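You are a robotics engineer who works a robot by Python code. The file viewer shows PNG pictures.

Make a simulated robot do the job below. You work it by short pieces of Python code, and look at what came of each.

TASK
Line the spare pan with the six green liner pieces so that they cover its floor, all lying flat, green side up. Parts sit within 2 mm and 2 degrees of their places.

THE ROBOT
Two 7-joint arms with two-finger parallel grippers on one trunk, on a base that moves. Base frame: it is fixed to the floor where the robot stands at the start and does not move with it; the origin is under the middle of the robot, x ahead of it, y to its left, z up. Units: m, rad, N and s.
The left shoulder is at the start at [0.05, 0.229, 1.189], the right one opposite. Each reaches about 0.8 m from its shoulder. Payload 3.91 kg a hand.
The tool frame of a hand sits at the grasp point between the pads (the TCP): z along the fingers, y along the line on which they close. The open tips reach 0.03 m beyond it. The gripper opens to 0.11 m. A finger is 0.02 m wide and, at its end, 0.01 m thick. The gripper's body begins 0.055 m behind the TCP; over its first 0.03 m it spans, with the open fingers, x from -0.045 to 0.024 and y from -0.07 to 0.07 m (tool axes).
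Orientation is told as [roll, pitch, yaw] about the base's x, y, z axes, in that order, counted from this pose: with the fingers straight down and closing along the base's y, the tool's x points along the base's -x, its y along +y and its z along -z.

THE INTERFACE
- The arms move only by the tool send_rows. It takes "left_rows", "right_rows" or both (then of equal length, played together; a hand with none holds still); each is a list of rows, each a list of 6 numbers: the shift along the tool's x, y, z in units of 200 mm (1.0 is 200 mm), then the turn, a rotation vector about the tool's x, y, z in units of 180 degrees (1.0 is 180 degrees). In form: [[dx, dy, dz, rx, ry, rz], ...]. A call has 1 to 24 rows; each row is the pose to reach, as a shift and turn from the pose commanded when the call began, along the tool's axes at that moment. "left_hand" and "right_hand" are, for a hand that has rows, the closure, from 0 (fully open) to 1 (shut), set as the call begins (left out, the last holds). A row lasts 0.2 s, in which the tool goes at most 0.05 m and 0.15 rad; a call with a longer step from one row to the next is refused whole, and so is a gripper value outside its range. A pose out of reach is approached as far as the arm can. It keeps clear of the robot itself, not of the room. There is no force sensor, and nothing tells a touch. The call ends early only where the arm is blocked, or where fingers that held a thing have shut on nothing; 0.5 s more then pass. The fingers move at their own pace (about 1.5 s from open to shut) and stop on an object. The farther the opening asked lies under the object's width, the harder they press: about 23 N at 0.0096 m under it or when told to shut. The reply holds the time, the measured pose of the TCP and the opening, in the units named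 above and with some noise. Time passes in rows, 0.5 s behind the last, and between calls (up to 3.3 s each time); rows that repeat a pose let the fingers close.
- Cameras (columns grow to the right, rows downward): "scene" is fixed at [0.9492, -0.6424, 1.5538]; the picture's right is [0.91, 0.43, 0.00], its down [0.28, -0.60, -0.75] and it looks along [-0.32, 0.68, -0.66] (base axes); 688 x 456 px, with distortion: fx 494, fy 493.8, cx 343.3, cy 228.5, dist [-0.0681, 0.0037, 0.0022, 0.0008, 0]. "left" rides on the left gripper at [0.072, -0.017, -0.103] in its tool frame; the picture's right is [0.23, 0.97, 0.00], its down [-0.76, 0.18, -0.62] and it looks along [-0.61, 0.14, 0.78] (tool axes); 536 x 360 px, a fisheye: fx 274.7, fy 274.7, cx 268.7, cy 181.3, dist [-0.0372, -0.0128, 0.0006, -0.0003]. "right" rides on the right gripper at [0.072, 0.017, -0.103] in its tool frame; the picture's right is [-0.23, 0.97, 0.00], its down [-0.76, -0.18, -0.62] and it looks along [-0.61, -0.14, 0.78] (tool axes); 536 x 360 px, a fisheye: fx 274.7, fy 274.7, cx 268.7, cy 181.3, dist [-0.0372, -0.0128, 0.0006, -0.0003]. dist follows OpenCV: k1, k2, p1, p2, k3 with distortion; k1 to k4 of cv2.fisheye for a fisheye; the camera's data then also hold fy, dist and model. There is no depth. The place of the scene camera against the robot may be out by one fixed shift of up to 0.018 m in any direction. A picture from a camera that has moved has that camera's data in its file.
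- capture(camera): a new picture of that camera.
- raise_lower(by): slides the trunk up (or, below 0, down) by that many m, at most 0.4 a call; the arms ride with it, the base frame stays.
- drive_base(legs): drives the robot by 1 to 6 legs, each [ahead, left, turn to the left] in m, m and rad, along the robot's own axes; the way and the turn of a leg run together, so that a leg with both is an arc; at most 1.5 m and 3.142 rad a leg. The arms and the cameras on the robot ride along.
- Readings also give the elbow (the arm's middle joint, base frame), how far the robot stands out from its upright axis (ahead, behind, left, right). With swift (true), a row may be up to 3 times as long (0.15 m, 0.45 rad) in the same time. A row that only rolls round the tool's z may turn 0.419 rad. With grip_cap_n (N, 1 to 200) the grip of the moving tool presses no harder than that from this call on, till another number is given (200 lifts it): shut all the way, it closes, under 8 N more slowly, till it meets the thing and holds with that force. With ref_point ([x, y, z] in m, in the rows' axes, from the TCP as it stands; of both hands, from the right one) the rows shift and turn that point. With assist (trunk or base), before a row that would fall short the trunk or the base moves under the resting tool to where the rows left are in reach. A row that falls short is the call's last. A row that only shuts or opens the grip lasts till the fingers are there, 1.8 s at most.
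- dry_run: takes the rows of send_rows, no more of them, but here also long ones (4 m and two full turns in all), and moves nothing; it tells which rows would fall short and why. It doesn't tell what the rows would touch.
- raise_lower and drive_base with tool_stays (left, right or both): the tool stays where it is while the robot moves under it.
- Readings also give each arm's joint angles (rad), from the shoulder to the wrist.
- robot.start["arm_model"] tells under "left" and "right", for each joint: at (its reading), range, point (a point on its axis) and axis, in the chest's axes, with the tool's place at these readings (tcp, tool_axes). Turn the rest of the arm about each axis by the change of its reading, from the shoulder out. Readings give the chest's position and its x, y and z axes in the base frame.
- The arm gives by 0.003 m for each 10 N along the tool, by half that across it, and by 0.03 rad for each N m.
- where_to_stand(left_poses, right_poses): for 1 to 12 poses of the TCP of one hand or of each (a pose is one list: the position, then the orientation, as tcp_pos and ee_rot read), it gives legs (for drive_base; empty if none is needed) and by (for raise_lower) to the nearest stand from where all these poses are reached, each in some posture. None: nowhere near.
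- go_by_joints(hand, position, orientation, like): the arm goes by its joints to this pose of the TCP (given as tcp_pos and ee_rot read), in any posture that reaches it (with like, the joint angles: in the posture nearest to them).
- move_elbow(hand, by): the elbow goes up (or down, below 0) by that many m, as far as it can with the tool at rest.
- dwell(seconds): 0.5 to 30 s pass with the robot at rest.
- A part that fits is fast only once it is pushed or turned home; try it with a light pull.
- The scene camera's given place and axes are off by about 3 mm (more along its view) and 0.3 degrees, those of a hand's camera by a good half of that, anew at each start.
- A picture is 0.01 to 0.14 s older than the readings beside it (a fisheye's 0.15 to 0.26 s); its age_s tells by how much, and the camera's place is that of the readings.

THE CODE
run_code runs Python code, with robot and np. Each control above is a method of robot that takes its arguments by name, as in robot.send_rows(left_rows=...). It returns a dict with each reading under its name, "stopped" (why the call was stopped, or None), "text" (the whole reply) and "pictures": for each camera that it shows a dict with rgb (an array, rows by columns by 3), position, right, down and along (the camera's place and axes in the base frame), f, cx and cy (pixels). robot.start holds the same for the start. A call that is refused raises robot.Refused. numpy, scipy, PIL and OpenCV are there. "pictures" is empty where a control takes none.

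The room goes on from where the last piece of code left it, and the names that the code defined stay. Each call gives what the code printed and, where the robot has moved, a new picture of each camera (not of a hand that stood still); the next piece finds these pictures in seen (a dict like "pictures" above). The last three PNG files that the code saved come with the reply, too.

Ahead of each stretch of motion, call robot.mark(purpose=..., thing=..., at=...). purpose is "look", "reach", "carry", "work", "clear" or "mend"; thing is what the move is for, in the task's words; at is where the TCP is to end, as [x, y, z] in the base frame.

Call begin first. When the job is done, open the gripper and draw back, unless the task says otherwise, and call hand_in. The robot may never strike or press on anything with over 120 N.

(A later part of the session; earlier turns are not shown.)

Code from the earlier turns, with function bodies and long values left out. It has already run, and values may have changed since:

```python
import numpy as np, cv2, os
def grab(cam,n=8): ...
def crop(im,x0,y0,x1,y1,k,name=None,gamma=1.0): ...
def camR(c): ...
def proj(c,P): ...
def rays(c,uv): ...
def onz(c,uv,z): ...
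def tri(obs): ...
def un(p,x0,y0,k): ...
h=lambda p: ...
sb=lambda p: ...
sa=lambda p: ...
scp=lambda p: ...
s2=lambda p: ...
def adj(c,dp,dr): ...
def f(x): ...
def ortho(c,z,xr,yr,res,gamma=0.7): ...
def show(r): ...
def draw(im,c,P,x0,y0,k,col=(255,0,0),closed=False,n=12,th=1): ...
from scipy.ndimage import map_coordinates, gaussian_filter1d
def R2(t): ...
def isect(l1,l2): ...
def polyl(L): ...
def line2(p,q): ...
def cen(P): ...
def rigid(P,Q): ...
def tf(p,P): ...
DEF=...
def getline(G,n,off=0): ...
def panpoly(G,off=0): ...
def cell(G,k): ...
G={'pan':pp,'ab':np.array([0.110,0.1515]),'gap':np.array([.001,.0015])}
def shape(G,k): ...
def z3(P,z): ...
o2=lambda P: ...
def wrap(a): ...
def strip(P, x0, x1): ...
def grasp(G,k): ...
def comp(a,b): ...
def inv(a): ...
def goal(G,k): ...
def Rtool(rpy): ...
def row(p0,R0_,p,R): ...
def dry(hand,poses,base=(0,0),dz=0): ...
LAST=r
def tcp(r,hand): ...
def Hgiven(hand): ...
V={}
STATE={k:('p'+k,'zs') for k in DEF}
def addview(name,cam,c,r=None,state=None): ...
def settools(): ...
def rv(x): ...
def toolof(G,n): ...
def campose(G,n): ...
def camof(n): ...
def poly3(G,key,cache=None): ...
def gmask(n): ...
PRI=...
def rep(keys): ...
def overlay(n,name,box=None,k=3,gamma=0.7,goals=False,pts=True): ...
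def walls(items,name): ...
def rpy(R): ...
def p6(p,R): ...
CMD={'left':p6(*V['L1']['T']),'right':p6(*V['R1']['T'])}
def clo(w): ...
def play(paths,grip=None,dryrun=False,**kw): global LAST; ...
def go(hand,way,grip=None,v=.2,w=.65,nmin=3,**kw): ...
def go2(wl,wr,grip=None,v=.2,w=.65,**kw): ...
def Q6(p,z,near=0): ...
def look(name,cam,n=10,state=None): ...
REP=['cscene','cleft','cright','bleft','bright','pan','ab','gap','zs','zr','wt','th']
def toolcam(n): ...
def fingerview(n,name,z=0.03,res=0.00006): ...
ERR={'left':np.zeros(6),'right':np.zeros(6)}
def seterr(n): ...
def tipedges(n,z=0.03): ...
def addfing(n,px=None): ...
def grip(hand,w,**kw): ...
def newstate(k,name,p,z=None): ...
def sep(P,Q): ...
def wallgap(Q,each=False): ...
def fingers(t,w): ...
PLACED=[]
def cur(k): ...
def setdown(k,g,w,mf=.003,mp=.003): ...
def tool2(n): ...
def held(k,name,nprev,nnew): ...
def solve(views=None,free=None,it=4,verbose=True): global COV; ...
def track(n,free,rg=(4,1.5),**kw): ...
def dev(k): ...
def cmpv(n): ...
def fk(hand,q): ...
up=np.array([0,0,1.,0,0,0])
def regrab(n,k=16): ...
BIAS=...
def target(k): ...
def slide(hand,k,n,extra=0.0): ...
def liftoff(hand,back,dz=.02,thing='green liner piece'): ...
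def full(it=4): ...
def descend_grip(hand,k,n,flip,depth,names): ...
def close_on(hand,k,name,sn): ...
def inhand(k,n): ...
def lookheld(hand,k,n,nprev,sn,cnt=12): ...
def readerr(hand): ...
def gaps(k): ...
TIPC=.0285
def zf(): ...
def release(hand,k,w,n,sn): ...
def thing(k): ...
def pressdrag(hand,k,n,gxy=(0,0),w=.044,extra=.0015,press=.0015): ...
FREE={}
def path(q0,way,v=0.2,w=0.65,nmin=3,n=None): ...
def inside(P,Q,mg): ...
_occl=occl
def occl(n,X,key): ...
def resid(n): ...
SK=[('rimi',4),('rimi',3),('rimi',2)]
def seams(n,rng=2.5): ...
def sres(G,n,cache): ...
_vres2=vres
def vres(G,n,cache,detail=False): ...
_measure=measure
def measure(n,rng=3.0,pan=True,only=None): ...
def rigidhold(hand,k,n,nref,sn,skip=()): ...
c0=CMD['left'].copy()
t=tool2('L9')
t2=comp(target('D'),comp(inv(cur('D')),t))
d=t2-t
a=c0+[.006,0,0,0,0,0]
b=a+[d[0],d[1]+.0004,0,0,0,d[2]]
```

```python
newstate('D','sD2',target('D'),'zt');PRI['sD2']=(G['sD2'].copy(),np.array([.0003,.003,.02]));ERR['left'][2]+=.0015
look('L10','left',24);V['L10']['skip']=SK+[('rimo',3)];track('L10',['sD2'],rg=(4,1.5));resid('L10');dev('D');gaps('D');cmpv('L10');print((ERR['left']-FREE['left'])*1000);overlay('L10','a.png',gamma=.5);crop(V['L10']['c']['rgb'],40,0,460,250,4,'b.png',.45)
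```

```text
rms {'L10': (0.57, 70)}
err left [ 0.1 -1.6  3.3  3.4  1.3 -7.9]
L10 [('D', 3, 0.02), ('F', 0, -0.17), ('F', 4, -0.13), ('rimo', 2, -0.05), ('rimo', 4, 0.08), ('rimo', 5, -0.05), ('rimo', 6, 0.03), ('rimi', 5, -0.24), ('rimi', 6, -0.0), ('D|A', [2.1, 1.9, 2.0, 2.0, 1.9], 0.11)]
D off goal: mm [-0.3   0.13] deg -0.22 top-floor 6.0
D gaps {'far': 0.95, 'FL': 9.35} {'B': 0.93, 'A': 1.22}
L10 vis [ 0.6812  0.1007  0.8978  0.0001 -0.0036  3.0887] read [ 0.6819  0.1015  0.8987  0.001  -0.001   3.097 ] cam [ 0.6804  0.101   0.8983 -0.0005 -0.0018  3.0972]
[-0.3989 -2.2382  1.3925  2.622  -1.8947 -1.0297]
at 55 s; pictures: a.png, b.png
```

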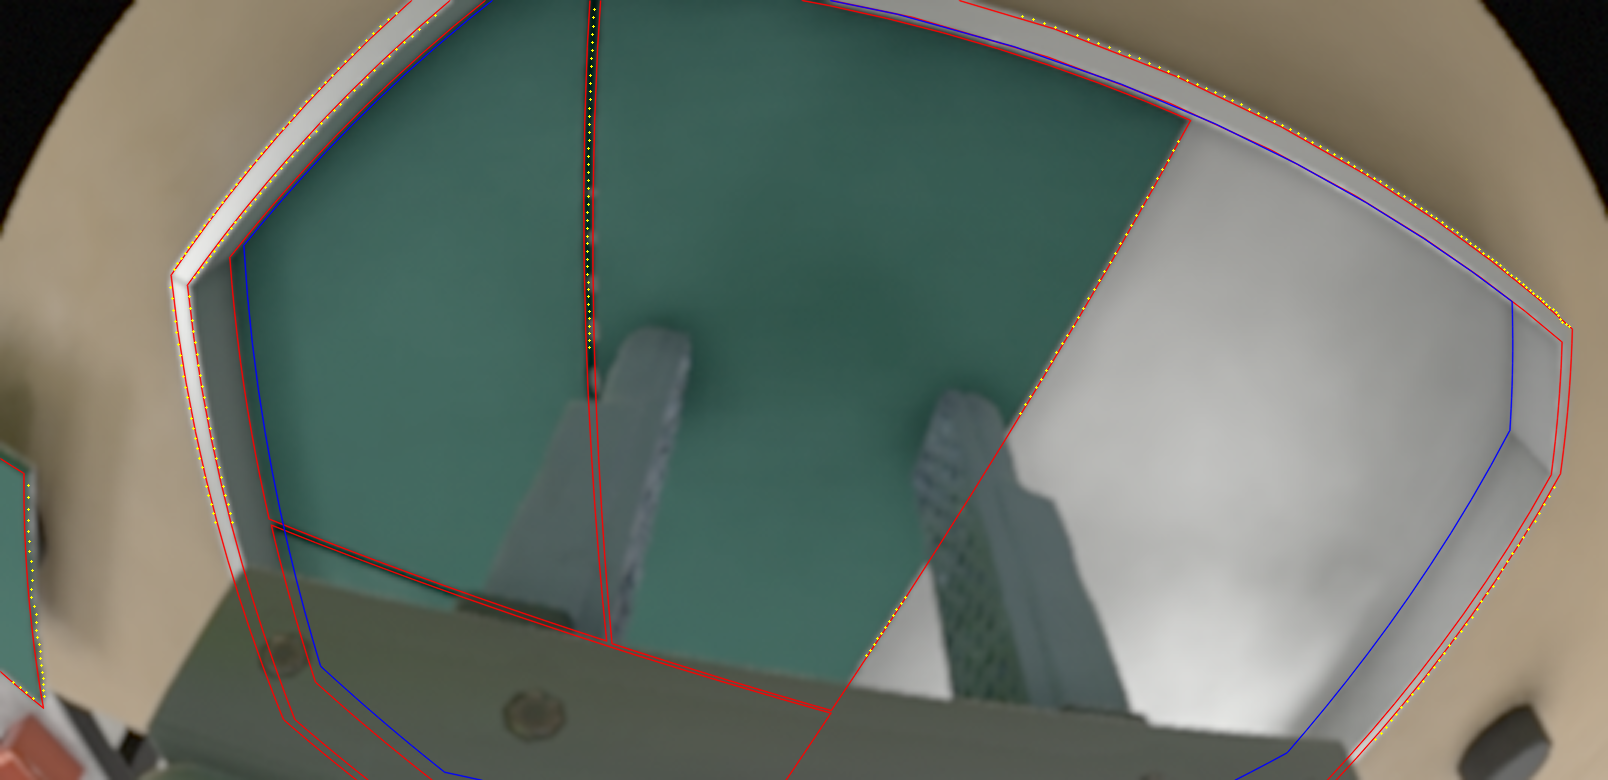

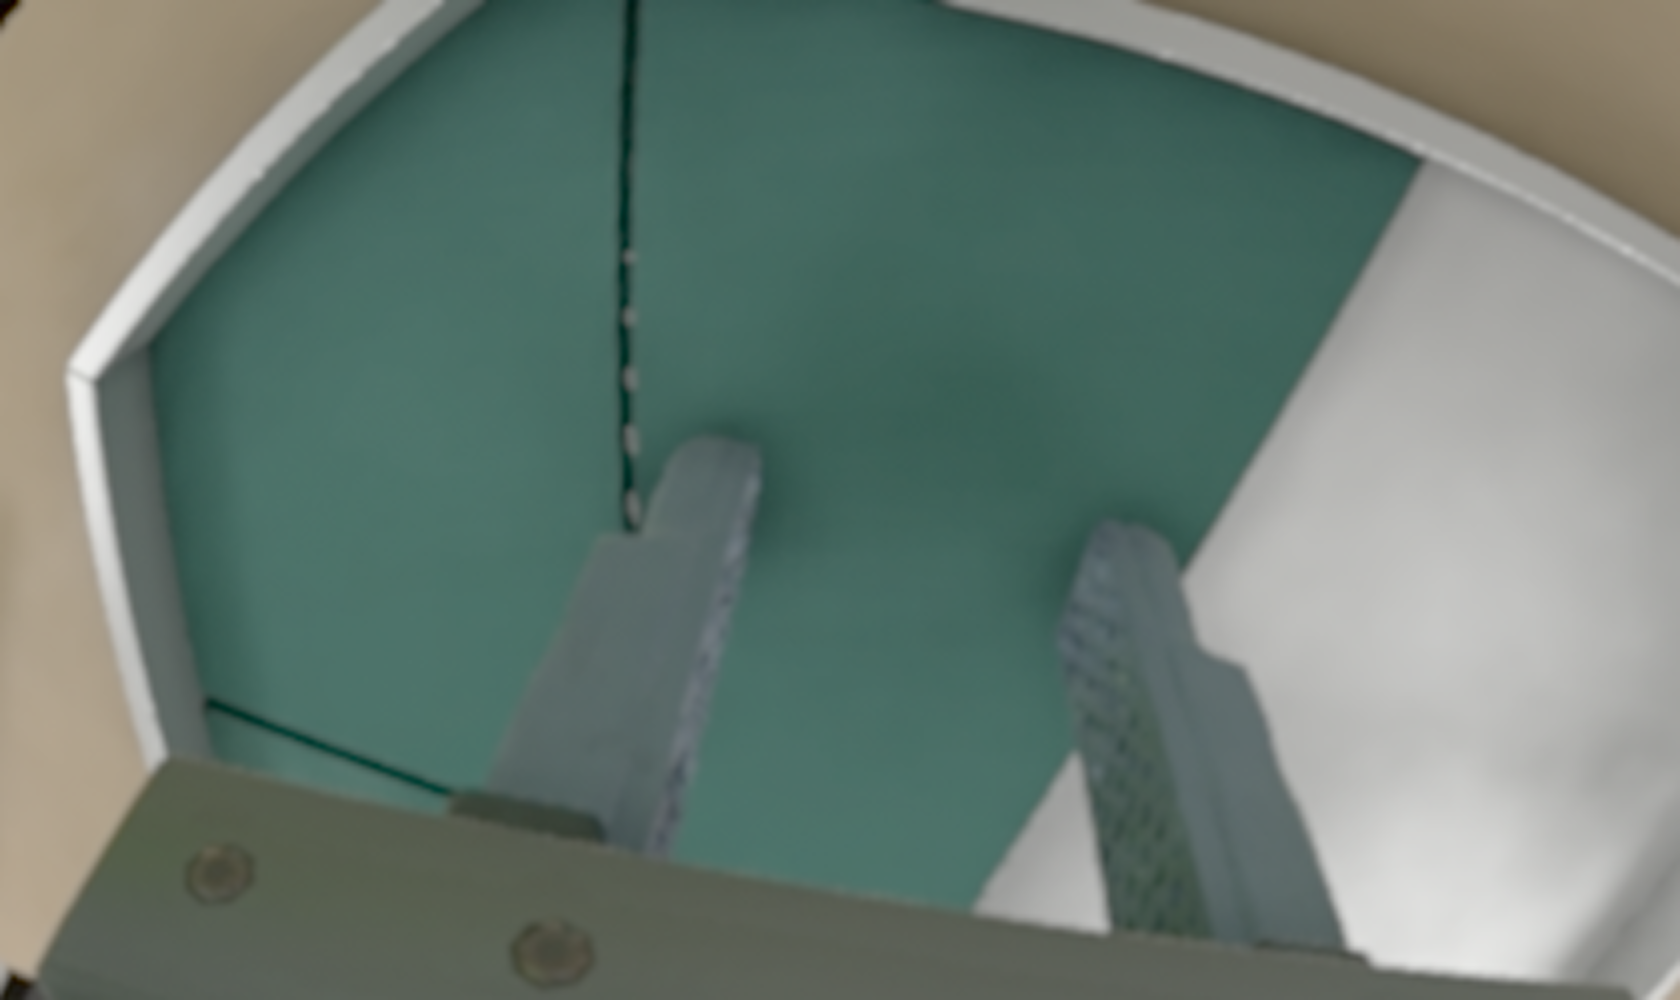

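```python
PLACED.append('D');liftoff('left',[0,-.0013],thing=thing('D'))
newstate('D','sD3',cur('D'),'zt');PRI['sD3']=(G['sD3'].copy(),np.array([.0007,.002,.01]));look('L11','left',16);V['L11']['skip']=SK+[('rimo',3)];track('L11',['sD3'],rg=(5,3,1.5));resid('L11');dev('D');gaps('D');overlay('L11','b.png',gamma=.5)
gF,wF=grasp(G,'F');gF[2]=wrap(gF[2]+np.pi);pk=comp(cur('F'),gF);print(pk,wF)
way=[CMD['left']+up*.04,Q6(pk,.955),Q6(pk,.929)]
go('left',way,w=.72,dryrun=True)
robot.mark(purpose='reach',thing=thing('F'),at=[pk[0],pk[1],0.903])
go('left',way,w=.72,grip=wF+.013)
```

```text
{"left joints allow a turn about the tool's z of": [1.222, -4.887]}
left t 56.5 n 4 at [ 0.681   0.1025  0.9164 -0.004  -0.003   3.099 ] err [-0.   1.6  1.8 -0.8  1.9  2.4] w 0.0439 elbow [0.6387, 0.395, 1.1496] q [1.433, 0.468, -1.696, 1.934, 1.389, -1.443, -1.7] chest z 1.1906
rms {'L11': (0.46, 76)}
err left [ 0.6  0.8 -0.6  3.4  3.9 -0.7]
L11 [('D', 3, 0.01), ('F', 0, 0.02), ('F', 1, 0.09), ('F', 4, 0.15), ('rimo', 2, -0.07), ('rimo', 4, -0.01), ('rimo', 5, 0.07), ('rimo', 6, -0.08), ('rimi', 5, -0.04), ('rimi', 6, -0.07), ('B|A', [3.6, 3.3, 3.6], -0.25), ('D|A', [1.9, 1.9, 2.0, 2.0, 2.1], 0.02)]
D off goal: mm [-0.57  0.41] deg -0.2 top-floor 6.0
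D gaps {'far': 1.25, 'FL': 9.38} {'B': 0.61, 'A': 0.94}
[ 0.5931  0.3879 -0.4143] 0.08337006019428618
23 every row is in reach
{"left joints allow a turn about the tool's z of": [3.316, -2.618]}
left t 61.6 n 23 at [ 0.5935  0.3894  0.9298 -0.003   0.002  -0.414 ] err [ 0.4  1.5  0.8 -3.   2.   0.3] w 0.0969 elbow [0.3714, 0.5811, 1.1837] q [1.293, 1.573, -1.581, 2.337, 1.374, -1.363, 0.37] chest z 1.19
at 62 s; pictures: scene, left, b.png
```

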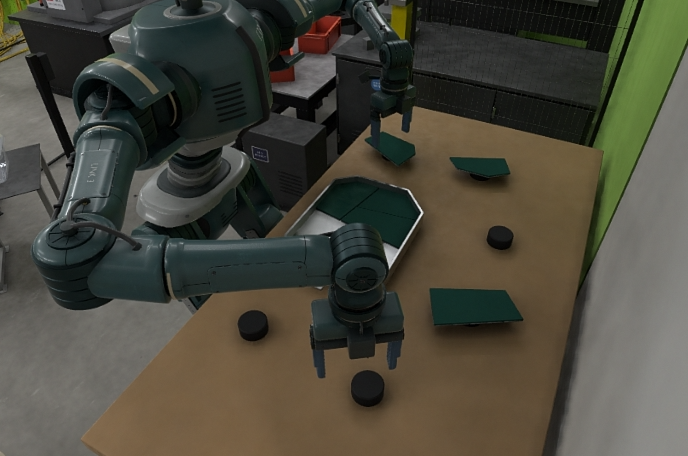

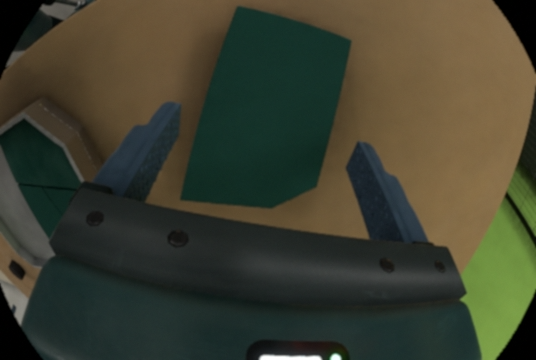

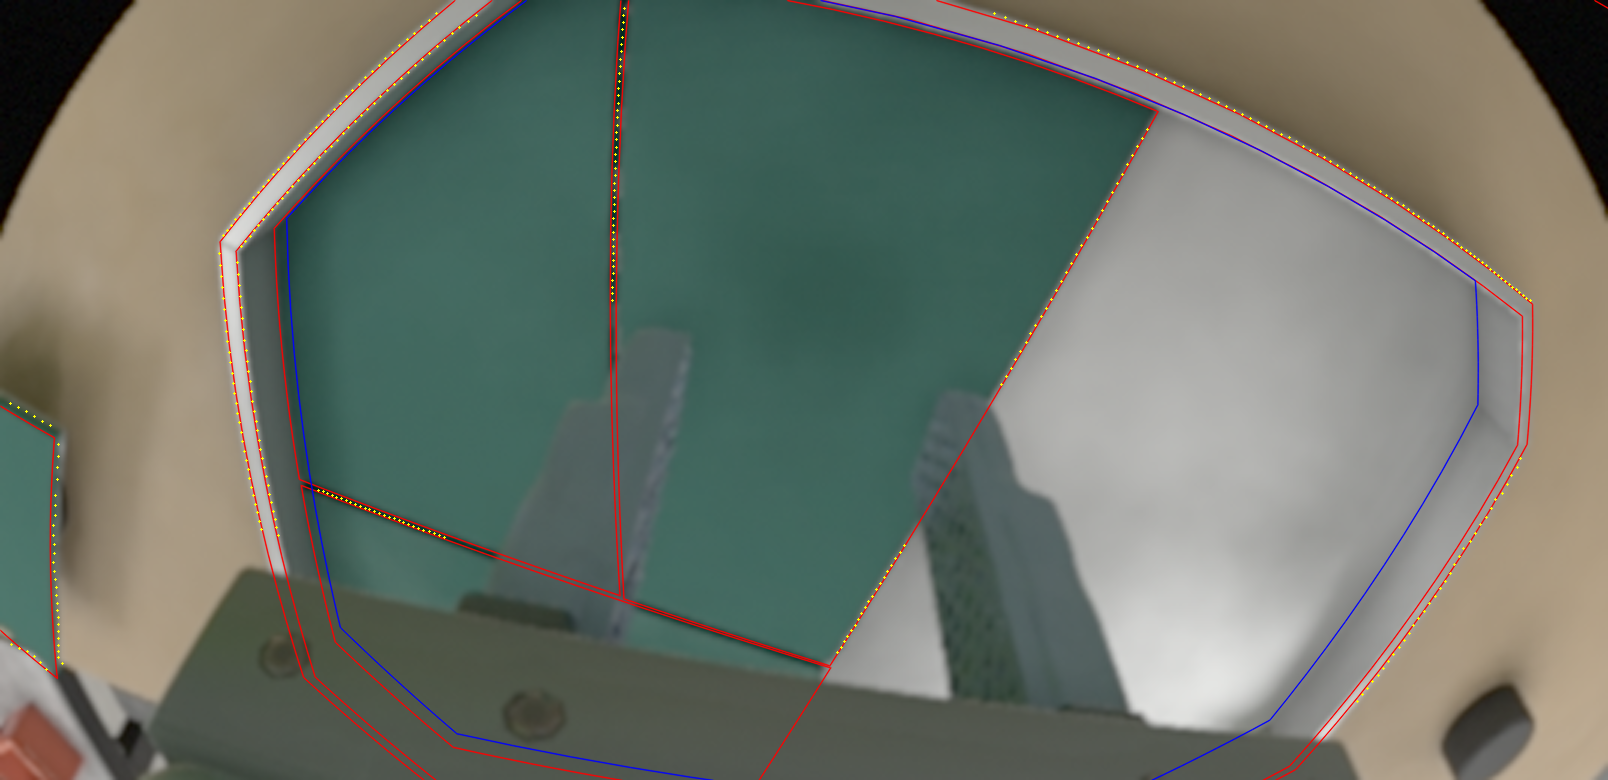

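```python
readerr('left');look('L12','left',16);addfing('L12');track('L12',[],rg=(6,3,1.5));full();measure('L12',1.5);full();cmpv('L12');resid('L12');rep(REP+['zt']);[dev(k) for k in PLACED];seterr('L12');print(tipedges('L12',.0255),V['L12']['w']);overlay('L12','a.png')
```

```text
rms {'L12': (1.64, 59)}
err left [-0.8  0.4  1.4 -1.9  0.5  1.2]
L12 vis [ 0.5927  0.3888  0.9305 -0.0035  0.0012 -0.4123] read [ 0.5935  0.3894  0.9298 -0.003   0.002  -0.414 ] cam [ 0.5936  0.3898  0.9297 -0.0044 -0.0009 -0.4139]
L12 [('B', 3, -0.1), ('D', 3, -0.02), ('F', 0, 0.06), ('F', 1, -0.06), ('F', 2, 0.04), ('F', 3, 0.01), ('F', 4, -0.03), ('rimo', 2, 1.21), ('rimo', 3, 0.68), ('rimi', 2, -0.31), ('rimi', 3, -0.38), ('B|A', [4.3, 4.6, 4.2], 0.24), ('B|D', [4.8, 3.9, 4.2, 4.2], 0.03)]
cscene [ 6.36 -7.01  4.06 -3.21  6.2   0.96] +- [0.97 0.81 0.88 0.52 0.66 0.9 ]
cleft [-2.87  0.58  1.4  -1.08 -0.31 -0.17] +- [0.22 0.13 0.12 0.69 0.85 1.  ]
cright [-2.75  0.09  0.21  2.18 -1.8  -2.86] +- [0.17 0.12 0.12 0.64 0.69 0.95]
bleft [-287.76   94.18  457.94] +- [49.24 66.33 30.44]
bright [-132.29  176.18  397.52] +- [61.62 64.24 27.75]
pan [640.49  71.04 -31.94] +- [0.23 0.23 0.91]
ab [110.26 150.49] +- [0.14 0.17]
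gap [0.76 1.31] +- [0.15 0.15]
zs [882.49] +- [0.31]
zr [884.] +- [0.31]
wt [4.49] +- [0.04]
th [5.95] +- [0.25]
zt [869.73] +- [0.33]
B off goal: mm [-0.18  0.2 ] deg 0.1 top-floor 6.0
A off goal: mm [0.12 0.66] deg -0.07 top-floor 6.0
D off goal: mm [0.73 0.2 ] deg -0.16 top-floor 6.0
err left [-0.4  0.8  1.5 -3.5  1.2  2. ]
[-0.0484  0.0484] 0.0969
at 62 s; pictures: a.png
```

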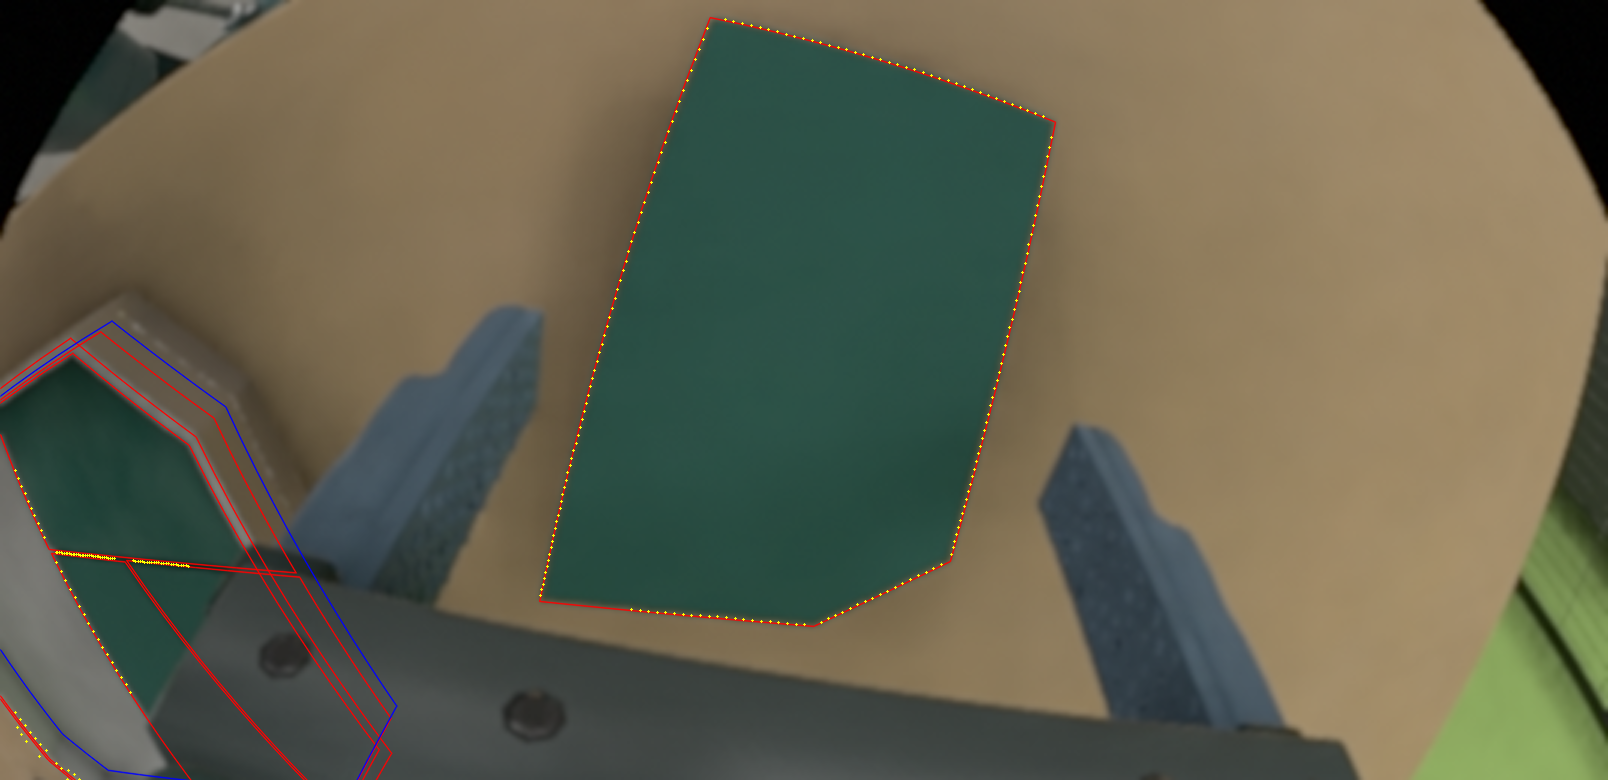

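```python
V['L12']['skip']=['rimo','rimi'];measure('L12',1.5);V['L12']['seam']=[];full()
def pickcarry(hand,k,n,flip,depth,n1,n2,sn,yaw,off=None,mf=.002,mp=.0025):
    g0,w=grasp(G,k)
    if flip:g0[2]=wrap(g0[2]+np.pi)
    d,e=descend_grip(hand,k,n,flip,depth,[n1]);V[n1]['out']=True
    assert .003<d<.007 and abs(e[1])<.002
    close_on(hand,k,n2,sn);g=comp(inv(cur(k)),tool2(n2));print(g,g0)
    assert np.abs(g-g0)[:2].max()<.003 and abs(wrap(g[2]-g0[2]))<.04 and LAST[hand+'_gripper_width']>w-.004
    OFFS[k]=setdown(k,g,w+.005,mf,mp) if off is None else np.array(off);print(OFFS[k])
    pl=comp(goal(G,k)+OFFS[k],g);zh=G['zr'][0]+TIPC+.010
    robot.mark(purpose='carry',thing=thing(k),at=[pl[0],pl[1],0.893])
    go(hand,[CMD[hand]+up*.05,Q6(pl,zh+.04,yaw),Q6(pl,zh,yaw)],w=.72)
OFFS={}
print(setdown('F',gF,wF+.005,.002,.0022))
pickcarry('left','F','L12',True,.0048,'L13','L14','hF0',-1.7,mp=.0022)
```

```text
[-0.017  0.002  0.   ]
err left [-0.2  0.7  1.2 -4.2 -0.2  6.1]
{"left joints allow a turn about the tool's z of": [3.316, -2.618]}
left t 62.7 n 5 at [ 0.5929  0.3892  0.9031  0.005  -0.002  -0.426 ] err [-0.7  1.9  1.1  0.8 -2.2 -2.9] w 0.0969 elbow [0.383, 0.5826, 1.1818] q [1.236, 1.546, -1.621, 2.314, 1.292, -1.293, 0.384] chest z 1.19
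rms {'L13': (1.24, 38)}
err left [-1.1  0.3  3.1  0.3 -6.6  1.2]
pad depth 0.002910254935078571 grasp err [-0.6006 -0.7425 -4.8975] tilt [ 0.0045 -0.0065]
Traceback (most recent call last):
  File "code51", line 16, in <module>
    pickcarry('left','F','L12',True,.0048,'L13','L14','hF0',-1.7,mp=.0022)
    ~~~~~~~~~^^^^^^^^^^^^^^^^^^^^^^^^^^^^^^^^^^^^^^^^^^^^^^^^^^^^^^^^^^^^^
  File "code51", line 7, in pickcarry
    assert .003<d<.007 and abs(e[1])<.002
           ^^^^^^^^^^^^^^^^^^^^^^^^^^^^^^
AssertionError
at 63 s; pictures: scene, left
```

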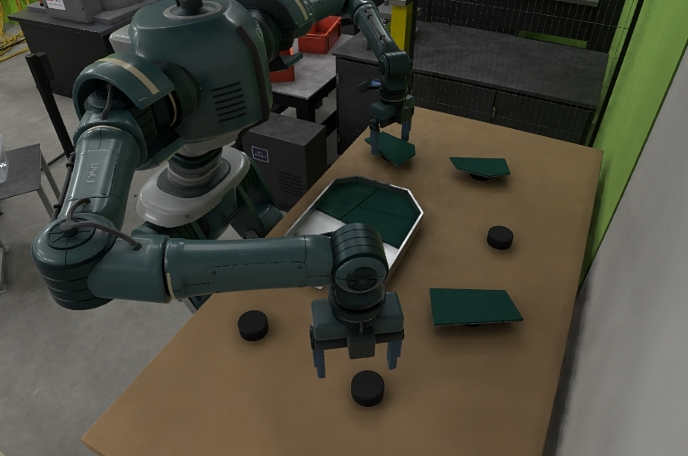

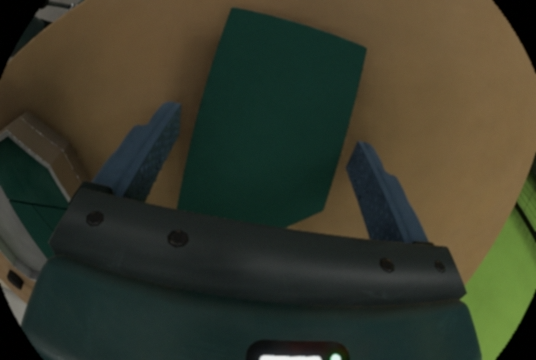

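```python
regrab('L13');V['L13']['skip']=['rimo','rimi','A','B','D'];V['L13']['state']={k:(v if k not in PLACED else None) for k,v in STATE.items()};track('L13',[]);resid('L13');cmpv('L13')
d=G['zs'][0]+G['tip'][0]-toolof(G,'L13')[0][2];print(d)
def close_on(hand,k,name,sn):
    grip(hand,0.0,grip_cap_n=15)
    newstate(k,sn,np.r_[cur(k),G['zs'],0,0]);PRI[sn]=(G[sn].copy(),np.array([.01,.01,.05,.0005,.003,.003]))
    look(name,hand,14,state={j:(v if j not in PLACED else None) for j,v in STATE.items()});V[name]['skip']=['rimo','rimi'];track(name,[sn]);print('moved',(G[sn]-PRI[sn][0])*1000);overlay(name,'a.png')
    print('in hand',(inhand(k,name)*1000).round(1).tolist())
def closecarry(hand,k,flip,n2,sn,yaw,off=None,mf=.002,mp=.0025):
    g0,w=grasp(G,k)
    if flip:g0[2]=wrap(g0[2]+np.pi)
    close_on(hand,k,n2,sn);g=comp(inv(cur(k)),tool2(n2));print(g,g0)
    assert np.abs(g-g0)[:2].max()<.003 and abs(wrap(g[2]-g0[2]))<.04 and LAST[hand+'_gripper_width']>w-.004
    OFFS[k]=setdown(k,g,w+.005,mf,mp) if off is None else np.array(off);print(OFFS[k])
    pl=comp(goal(G,k)+OFFS[k],g);zh=G['zr'][0]+TIPC+.010
    robot.mark(purpose='carry',thing=thing(k),at=[pl[0],pl[1],0.893])
    go(hand,[CMD[hand]+up*.05,Q6(pl,zh+.04,yaw),Q6(pl,zh,yaw)],w=.72)
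if d>.0035: closecarry('left','F',True,'L14','hF0',-1.7,mp=.0022)
```

```text
change 0.64247304
rms {'L13': (0.41, 26)}
err left [-1.   0.2  3.2  1.2 -3.8  5.9]
L13 [('F', 0, -0.01), ('F', 2, 0.02), ('F', 3, -0.02), ('F', 4, 0.03)]
L13 vis [ 0.5926  0.3875  0.9052  0.0054 -0.0037 -0.4172] read [ 0.5929  0.3892  0.9031  0.005  -0.002  -0.426 ] cam [ 0.5931  0.3893  0.9041  0.0056 -0.0043 -0.4256]
0.0028083153343138045
at 63 s; pictures: none, as the robot has not moved
```

```python
play({'left':np.array([CMD['left']+[.0005,.0004,-.002,0,0,0]]*2)})
closecarry('left','F',True,'L14','hF0',-1.7,mp=.0022)
```

```text
{"left joints allow a turn about the tool's z of": [3.316, -2.618]}
left t 63.3 n 2 at [ 0.5937  0.3882  0.9     0.005  -0.004  -0.426 ] err [-0.4  0.5  0.   0.8 -4.2 -2.9] w 0.0969 elbow [0.3806, 0.5812, 1.1804] q [1.23, 1.543, -1.625, 2.311, 1.285, -1.286, 0.387] chest z 1.19
{"left joints allow a turn about the tool's z of": [3.316, -2.618]}
left t 64.5 n 1 at [ 0.5937  0.3881  0.8999  0.005  -0.002  -0.426 ] err [-0.4  0.4 -0.1  0.8 -2.2 -2.9] w 0.0827 elbow [0.3806, 0.5812, 1.1804] q [1.23, 1.543, -1.625, 2.311, 1.285, -1.286, 0.387] chest z 1.19
rms {'L14': (0.25, 26)}
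err left [-0.8  0.4  0.4 -0.  -2.8 -1.6]
moved [-0.1334  0.2806 -9.3619 -0.0316  0.0685  0.2118]
in hand [[63.6, -31.8, 17.6], [-80.1, -50.8, 17.9], [-71.0, 19.5, 18.2], [-42.6, 46.1, 18.2], [60.9, 32.7, 17.8]]
[ 0.0044  0.009  -1.6993] [ 0.0046  0.009  -1.7009]
[-0.017  0.002  0.   ]
{"left joints allow a turn about the tool's z of": [2.793, -3.316]}
left t 67.8 n 14 at [ 0.6891 -0.0058  0.925  -0.001   0.004  -1.729 ] err [-1.1  0.   2.5 -1.   4.   2.5] w 0.0824 elbow [0.6598, 0.29, 1.1415] q [1.426, 0.127, -1.653, 1.653, 1.419, -1.487, -0.188] chest z 1.1899
at 68 s; pictures: scene, left, a.png
```

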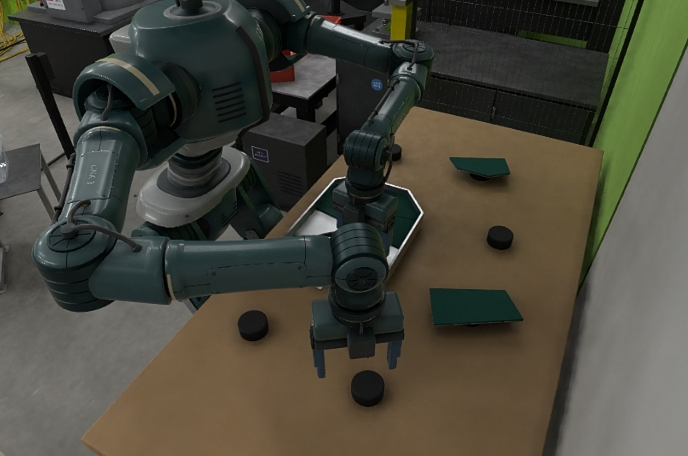

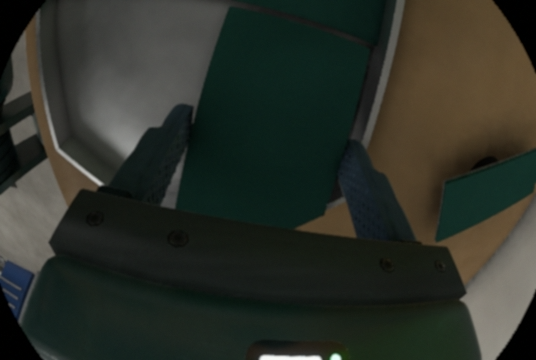

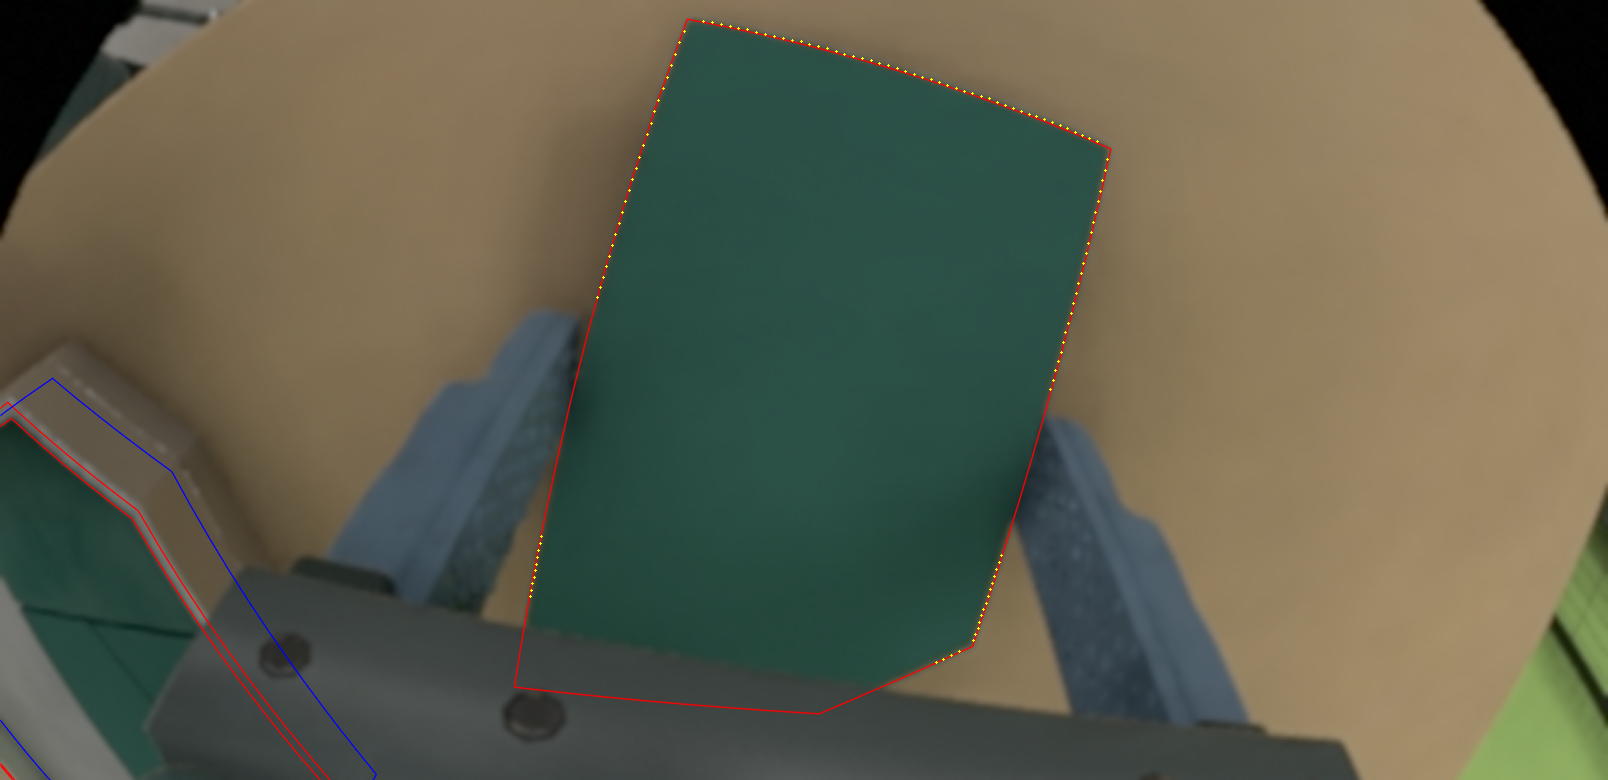

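```python
def lookrigid(hand,k,n,nref,sn,skip=(),cnt=20):
    look(n,hand,cnt);q=CMD[hand]+ERR[hand];G['v'+n]=np.r_[q[:3]-V[n]['T'][0],0,0,0]
    held(k,sn,nref,n);V[n]['skip']=[k,'rimi']+list(skip);measure(n,5);solve([n],['v'+n],verbose=False)
    rigidhold(hand,k,n,nref,sn,skip);resid(n);cmpv(n);dev(k);gaps(k)
readerr('left');lookrigid('left','F','L15','L14','hF1');overlay('L15','a.png',gamma=.55)
```

```text
rms {'L15': (0.52, 66)}
held edge residuals px [(0, -0.03), (2, -1.05), (3, 0.03)]
err left [-0.8  0.9  2.1 -1.   4.   3.2]
L15 [('C', 0, 0.06), ('C', 1, 0.02), ('C', 3, 0.13), ('rimo', 0, -0.15), ('rimo', 1, -0.0), ('rimo', 3, -0.1), ('rimo', 4, -0.01), ('rimi', 0, 0.28), ('rimi', 1, 0.27), ('rimi', 3, -0.46), ('rimi', 4, 0.09)]
L15 vis [ 0.6894 -0.0049  0.9246 -0.001   0.004  -1.7283] read [ 0.6891 -0.0058  0.925  -0.001   0.004  -1.729 ] cam [ 0.6885 -0.0054  0.9243 -0.      0.0032 -1.7272]
F off goal: mm [-17.89   3.03] deg 0.19 top-floor 42.98
F gaps {'right': 3.11, 'FR': 14.08, 'far': 18.69} {'B': 72.19, 'A': 76.95, 'D': 2.08}
at 68 s; pictures: a.png
```

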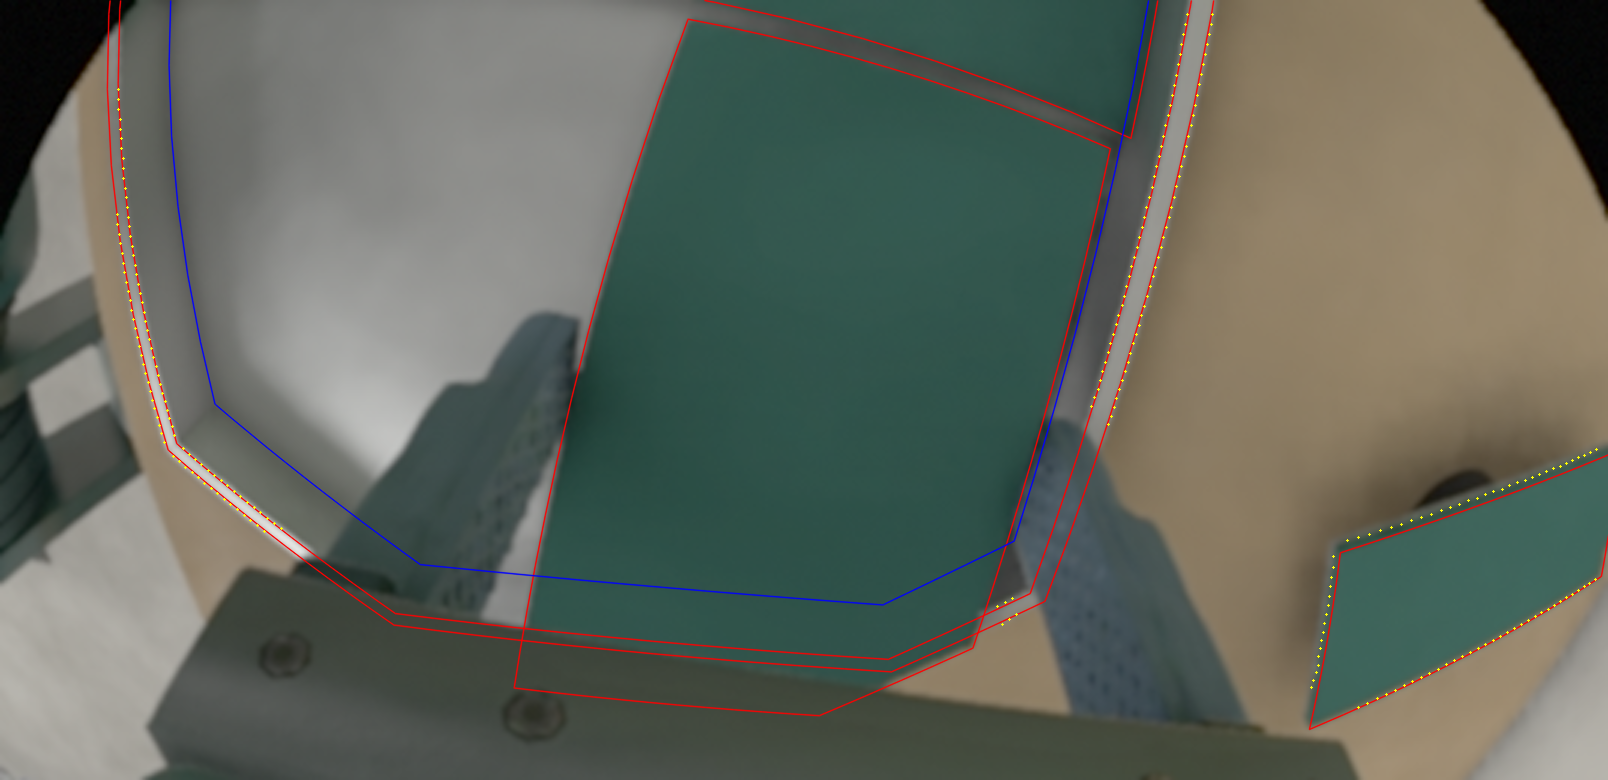

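```python
g=comp(inv(cur('F')),tool2('L15'));pl=comp(goal(G,'F')+[-.0172,.0023,0],g)
q=Q6(pl,zf()+TIPC+.0012,-1.7)-ERR['left']
go('left',[q+up*.025,q],v=.06)
lookrigid('left','F','L16','L14','hF2');V['L16']['out']=True
P=tf(cur('F'),shape(G,'F'))
if wallgap(P)>.001 and sep(P,tf(cur('D'),shape(G,'D')))>.001 and toolof(G,'L16')[0][2]<zf()+TIPC+.004: grip('left',.088)
else: overlay('L16','a.png',gamma=.55)
```

```text
{"left joints allow a turn about the tool's z of": [2.793, -3.491]}
left t 69.2 n 6 at [ 0.6913 -0.0068  0.8925  0.004  -0.007  -1.735 ] err [ 0.3 -0.2  1.2  3.  -3.  -0.3] w 0.0824 elbow [0.6569, 0.2915, 1.1249] q [1.37, 0.122, -1.691, 1.62, 1.36, -1.433, -0.209] chest z 1.1899
rms {'L16': (0.58, 58)}
held edge residuals px [(0, -0.05), (2, 0.18), (3, -0.24)]
err left [-0.1  1.5  3.5  2.4 -1.1 -0.6]
L16 [('C', 0, -0.33), ('C', 1, 0.02), ('C', 3, 0.32), ('D', 3, 0.1), ('rimo', 0, -0.03), ('rimo', 1, -0.24), ('rimo', 4, -0.0), ('rimi', 0, 0.29), ('rimi', 1, -0.06), ('rimi', 4, 0.07)]
L16 vis [ 0.6908 -0.005   0.8947  0.0034 -0.005  -1.7353] read [ 0.6913 -0.0068  0.8925  0.004  -0.007  -1.735 ] cam [ 0.6914 -0.0051  0.8922  0.0051 -0.0053 -1.7371]
F off goal: mm [-16.5    2.84] deg -0.22 top-floor 13.180000000000001
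F gaps {'right': 3.09, 'FR': 13.14, 'far': 17.16} {'B': 74.05, 'A': 77.18, 'D': 2.11}
{"left joints allow a turn about the tool's z of": [2.793, -3.491]}
left t 70.0 n 1 at [ 0.6912 -0.0069  0.8924  0.002  -0.002  -1.736 ] err [ 0.2 -0.3  1.1  1.   2.  -1.3] w 0.0878 elbow [0.6568, 0.2864, 1.1265] q [1.37, 0.12, -1.691, 1.618, 1.363, -1.435, -0.211] chest z 1.1899
at 70 s; pictures: scene, left
```

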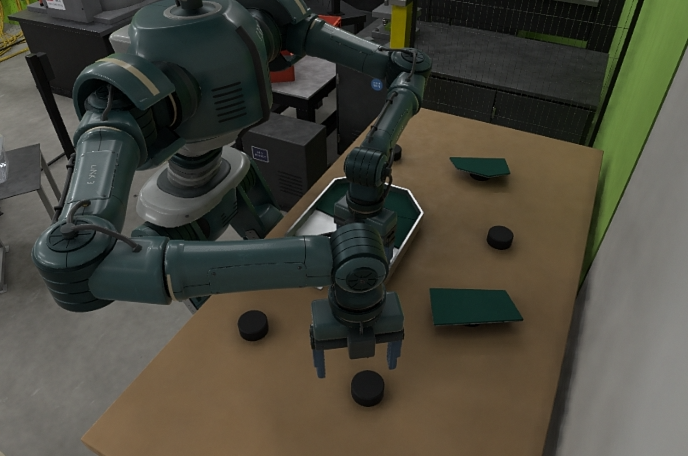

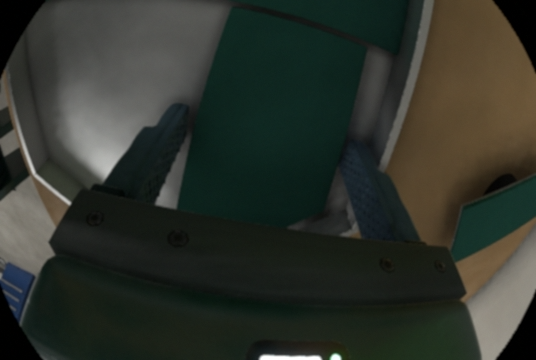

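```python
print(LAST['left_gripper_width'])
newstate('F','sF1',cur('F'),'zt');look('L17','left',20);track('L17',['sF1'],rg=(4,1.5));resid('L17');cmpv('L17');dev('F');gaps('F');overlay('L17','a.png',gamma=.55)
```

```text
0.0878
rms {'L17': (0.92, 80)}
err left [-0.2  1.   0.7  0.7  2.6  1.5]
L17 [('C', 0, -0.41), ('C', 1, 0.04), ('C', 3, 0.25), ('D', 3, 0.1), ('F', 0, -0.06), ('F', 2, -0.16), ('F', 3, -0.66), ('rimo', 0, 0.03), ('rimo', 1, -0.16), ('rimo', 4, 0.02), ('rimi', 0, 0.25), ('rimi', 1, 0.04), ('rimi', 4, 0.06), ('F|D', [3.0, 2.9, 2.8, 2.7], 0.08)]
L17 vis [ 0.6907 -0.0056  0.892   0.0017 -0.0013 -1.7332] read [ 0.6912 -0.0069  0.8924  0.002  -0.002  -1.736 ] cam [ 0.6916 -0.0049  0.8925  0.0021 -0.0037 -1.736 ]
F off goal: mm [-16.1    2.51] deg -0.07 top-floor 6.0
F gaps {'right': 2.81, 'FR': 12.66, 'far': 16.92} {'B': 74.36, 'A': 77.56, 'D': 2.37}
at 70 s; pictures: a.png
```

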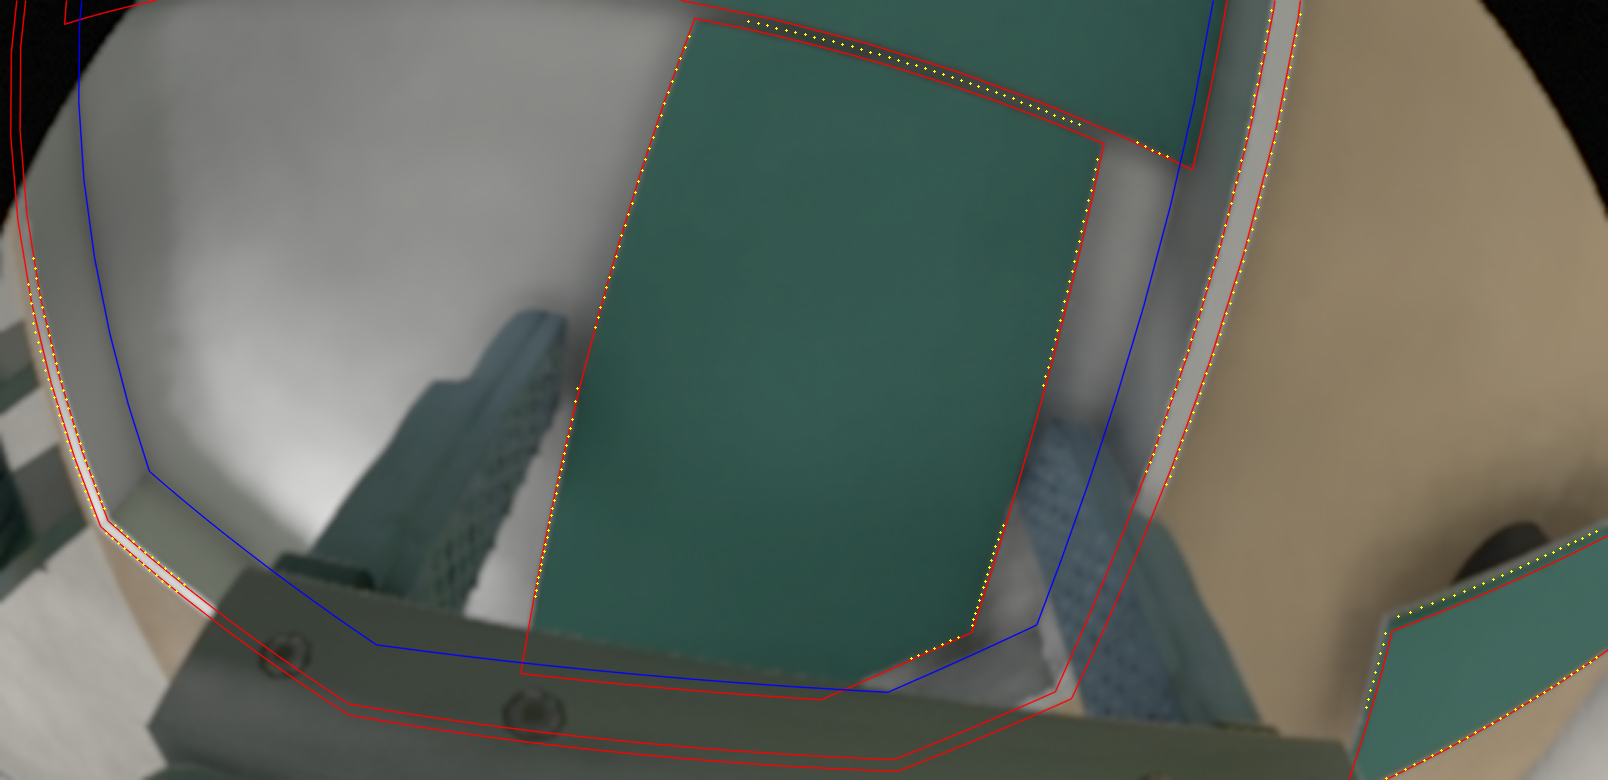

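```python
BIAS['F']=[.0003,-.0002,0]
pressdrag('left','F','L17',(.003,0),extra=.0012)
```

```text
{"left joints allow a turn about the tool's z of": [2.793, -3.491]}
left t 71.1 n 4 at [ 0.6913 -0.0055  0.9058  0.004  -0.002  -1.736 ] err [ 0.3  1.1  0.9  3.   2.  -1.3] w 0.0878 elbow [0.6578, 0.2899, 1.1307] q [1.391, 0.126, -1.67, 1.634, 1.381, -1.457, -0.206] chest z 1.1899
{"left joints allow a turn about the tool's z of": [2.618, -3.316]}
left t 73.9 n 13 at [ 0.7069 -0.0174  0.8986  0.     -0.001  -1.736 ] err [-0.4  0.8  2.7  0.7  1.6 -2.6] w 0.0435 elbow [0.6598, 0.2764, 1.1279] q [1.375, 0.077, -1.669, 1.524, 1.381, -1.45, -0.265] chest z 1.1899
at 74 s; pictures: scene, left
```

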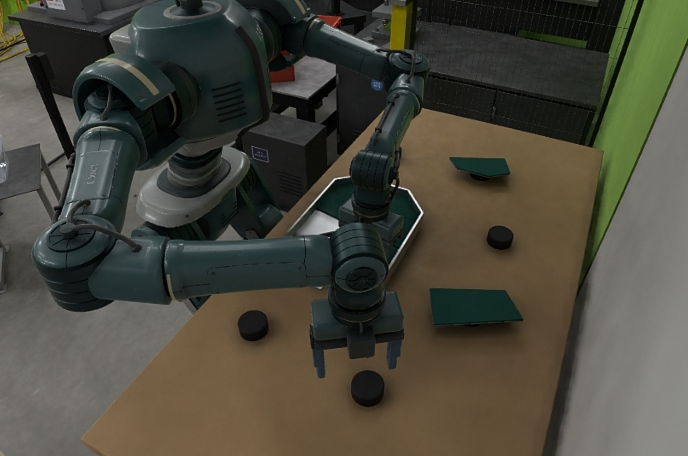

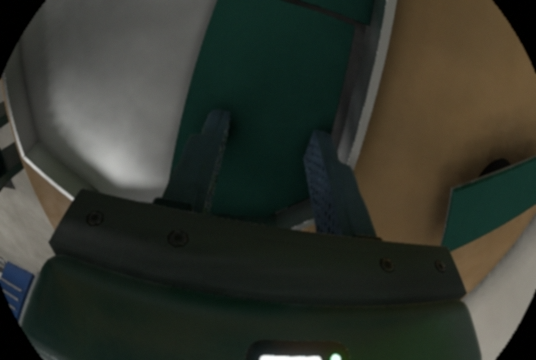

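```python
newstate('F','sF2',target('F'),'zt');PRI['sF2']=(G['sF2'].copy(),np.array([.002,.002,.02]));look('L18','left',24);track('L18',['sF2'],rg=(5,3,1.5));resid('L18');dev('F');gaps('F');print((ERR['left']-FREE['left'])*1000);cmpv('L18');overlay('L18','a.png',gamma=.5)
crop(V['L18']['c']['rgb'],150,0,430,240,5,'b.png',.45)
```

```text
rms {'L18': (0.34, 61)}
err left [-1.4  0.6  1.6 -0.2  1.6 -2. ]
L18 [('C', 0, 0.13), ('C', 1, 0.02), ('C', 3, 0.13), ('rimo', 0, 0.14), ('rimo', 1, -0.06), ('rimo', 4, -0.0), ('rimi', 0, -0.04), ('rimi', 1, 0.16), ('rimi', 4, 0.07), ('F|D', [3.0, 3.0], -0.01)]
F off goal: mm [-0.08 -1.94] deg -0.68 top-floor 6.0
F gaps {'right': -1.28, 'FR': -0.76, 'far': 0.09} {'B': 91.64, 'A': 83.15, 'D': 3.19}
[-1.147  -0.4084  0.8887 -0.9067 -1.0291 -3.5101]
L18 vis [ 0.7059 -0.0176  0.8976 -0.0009 -0.001  -1.7354] read [ 0.7069 -0.0174  0.8986  0.     -0.001  -1.736 ] cam [ 0.7069 -0.0168  0.8983 -0.0011 -0.0015 -1.7356]
at 74 s; pictures: a.png, b.png
```

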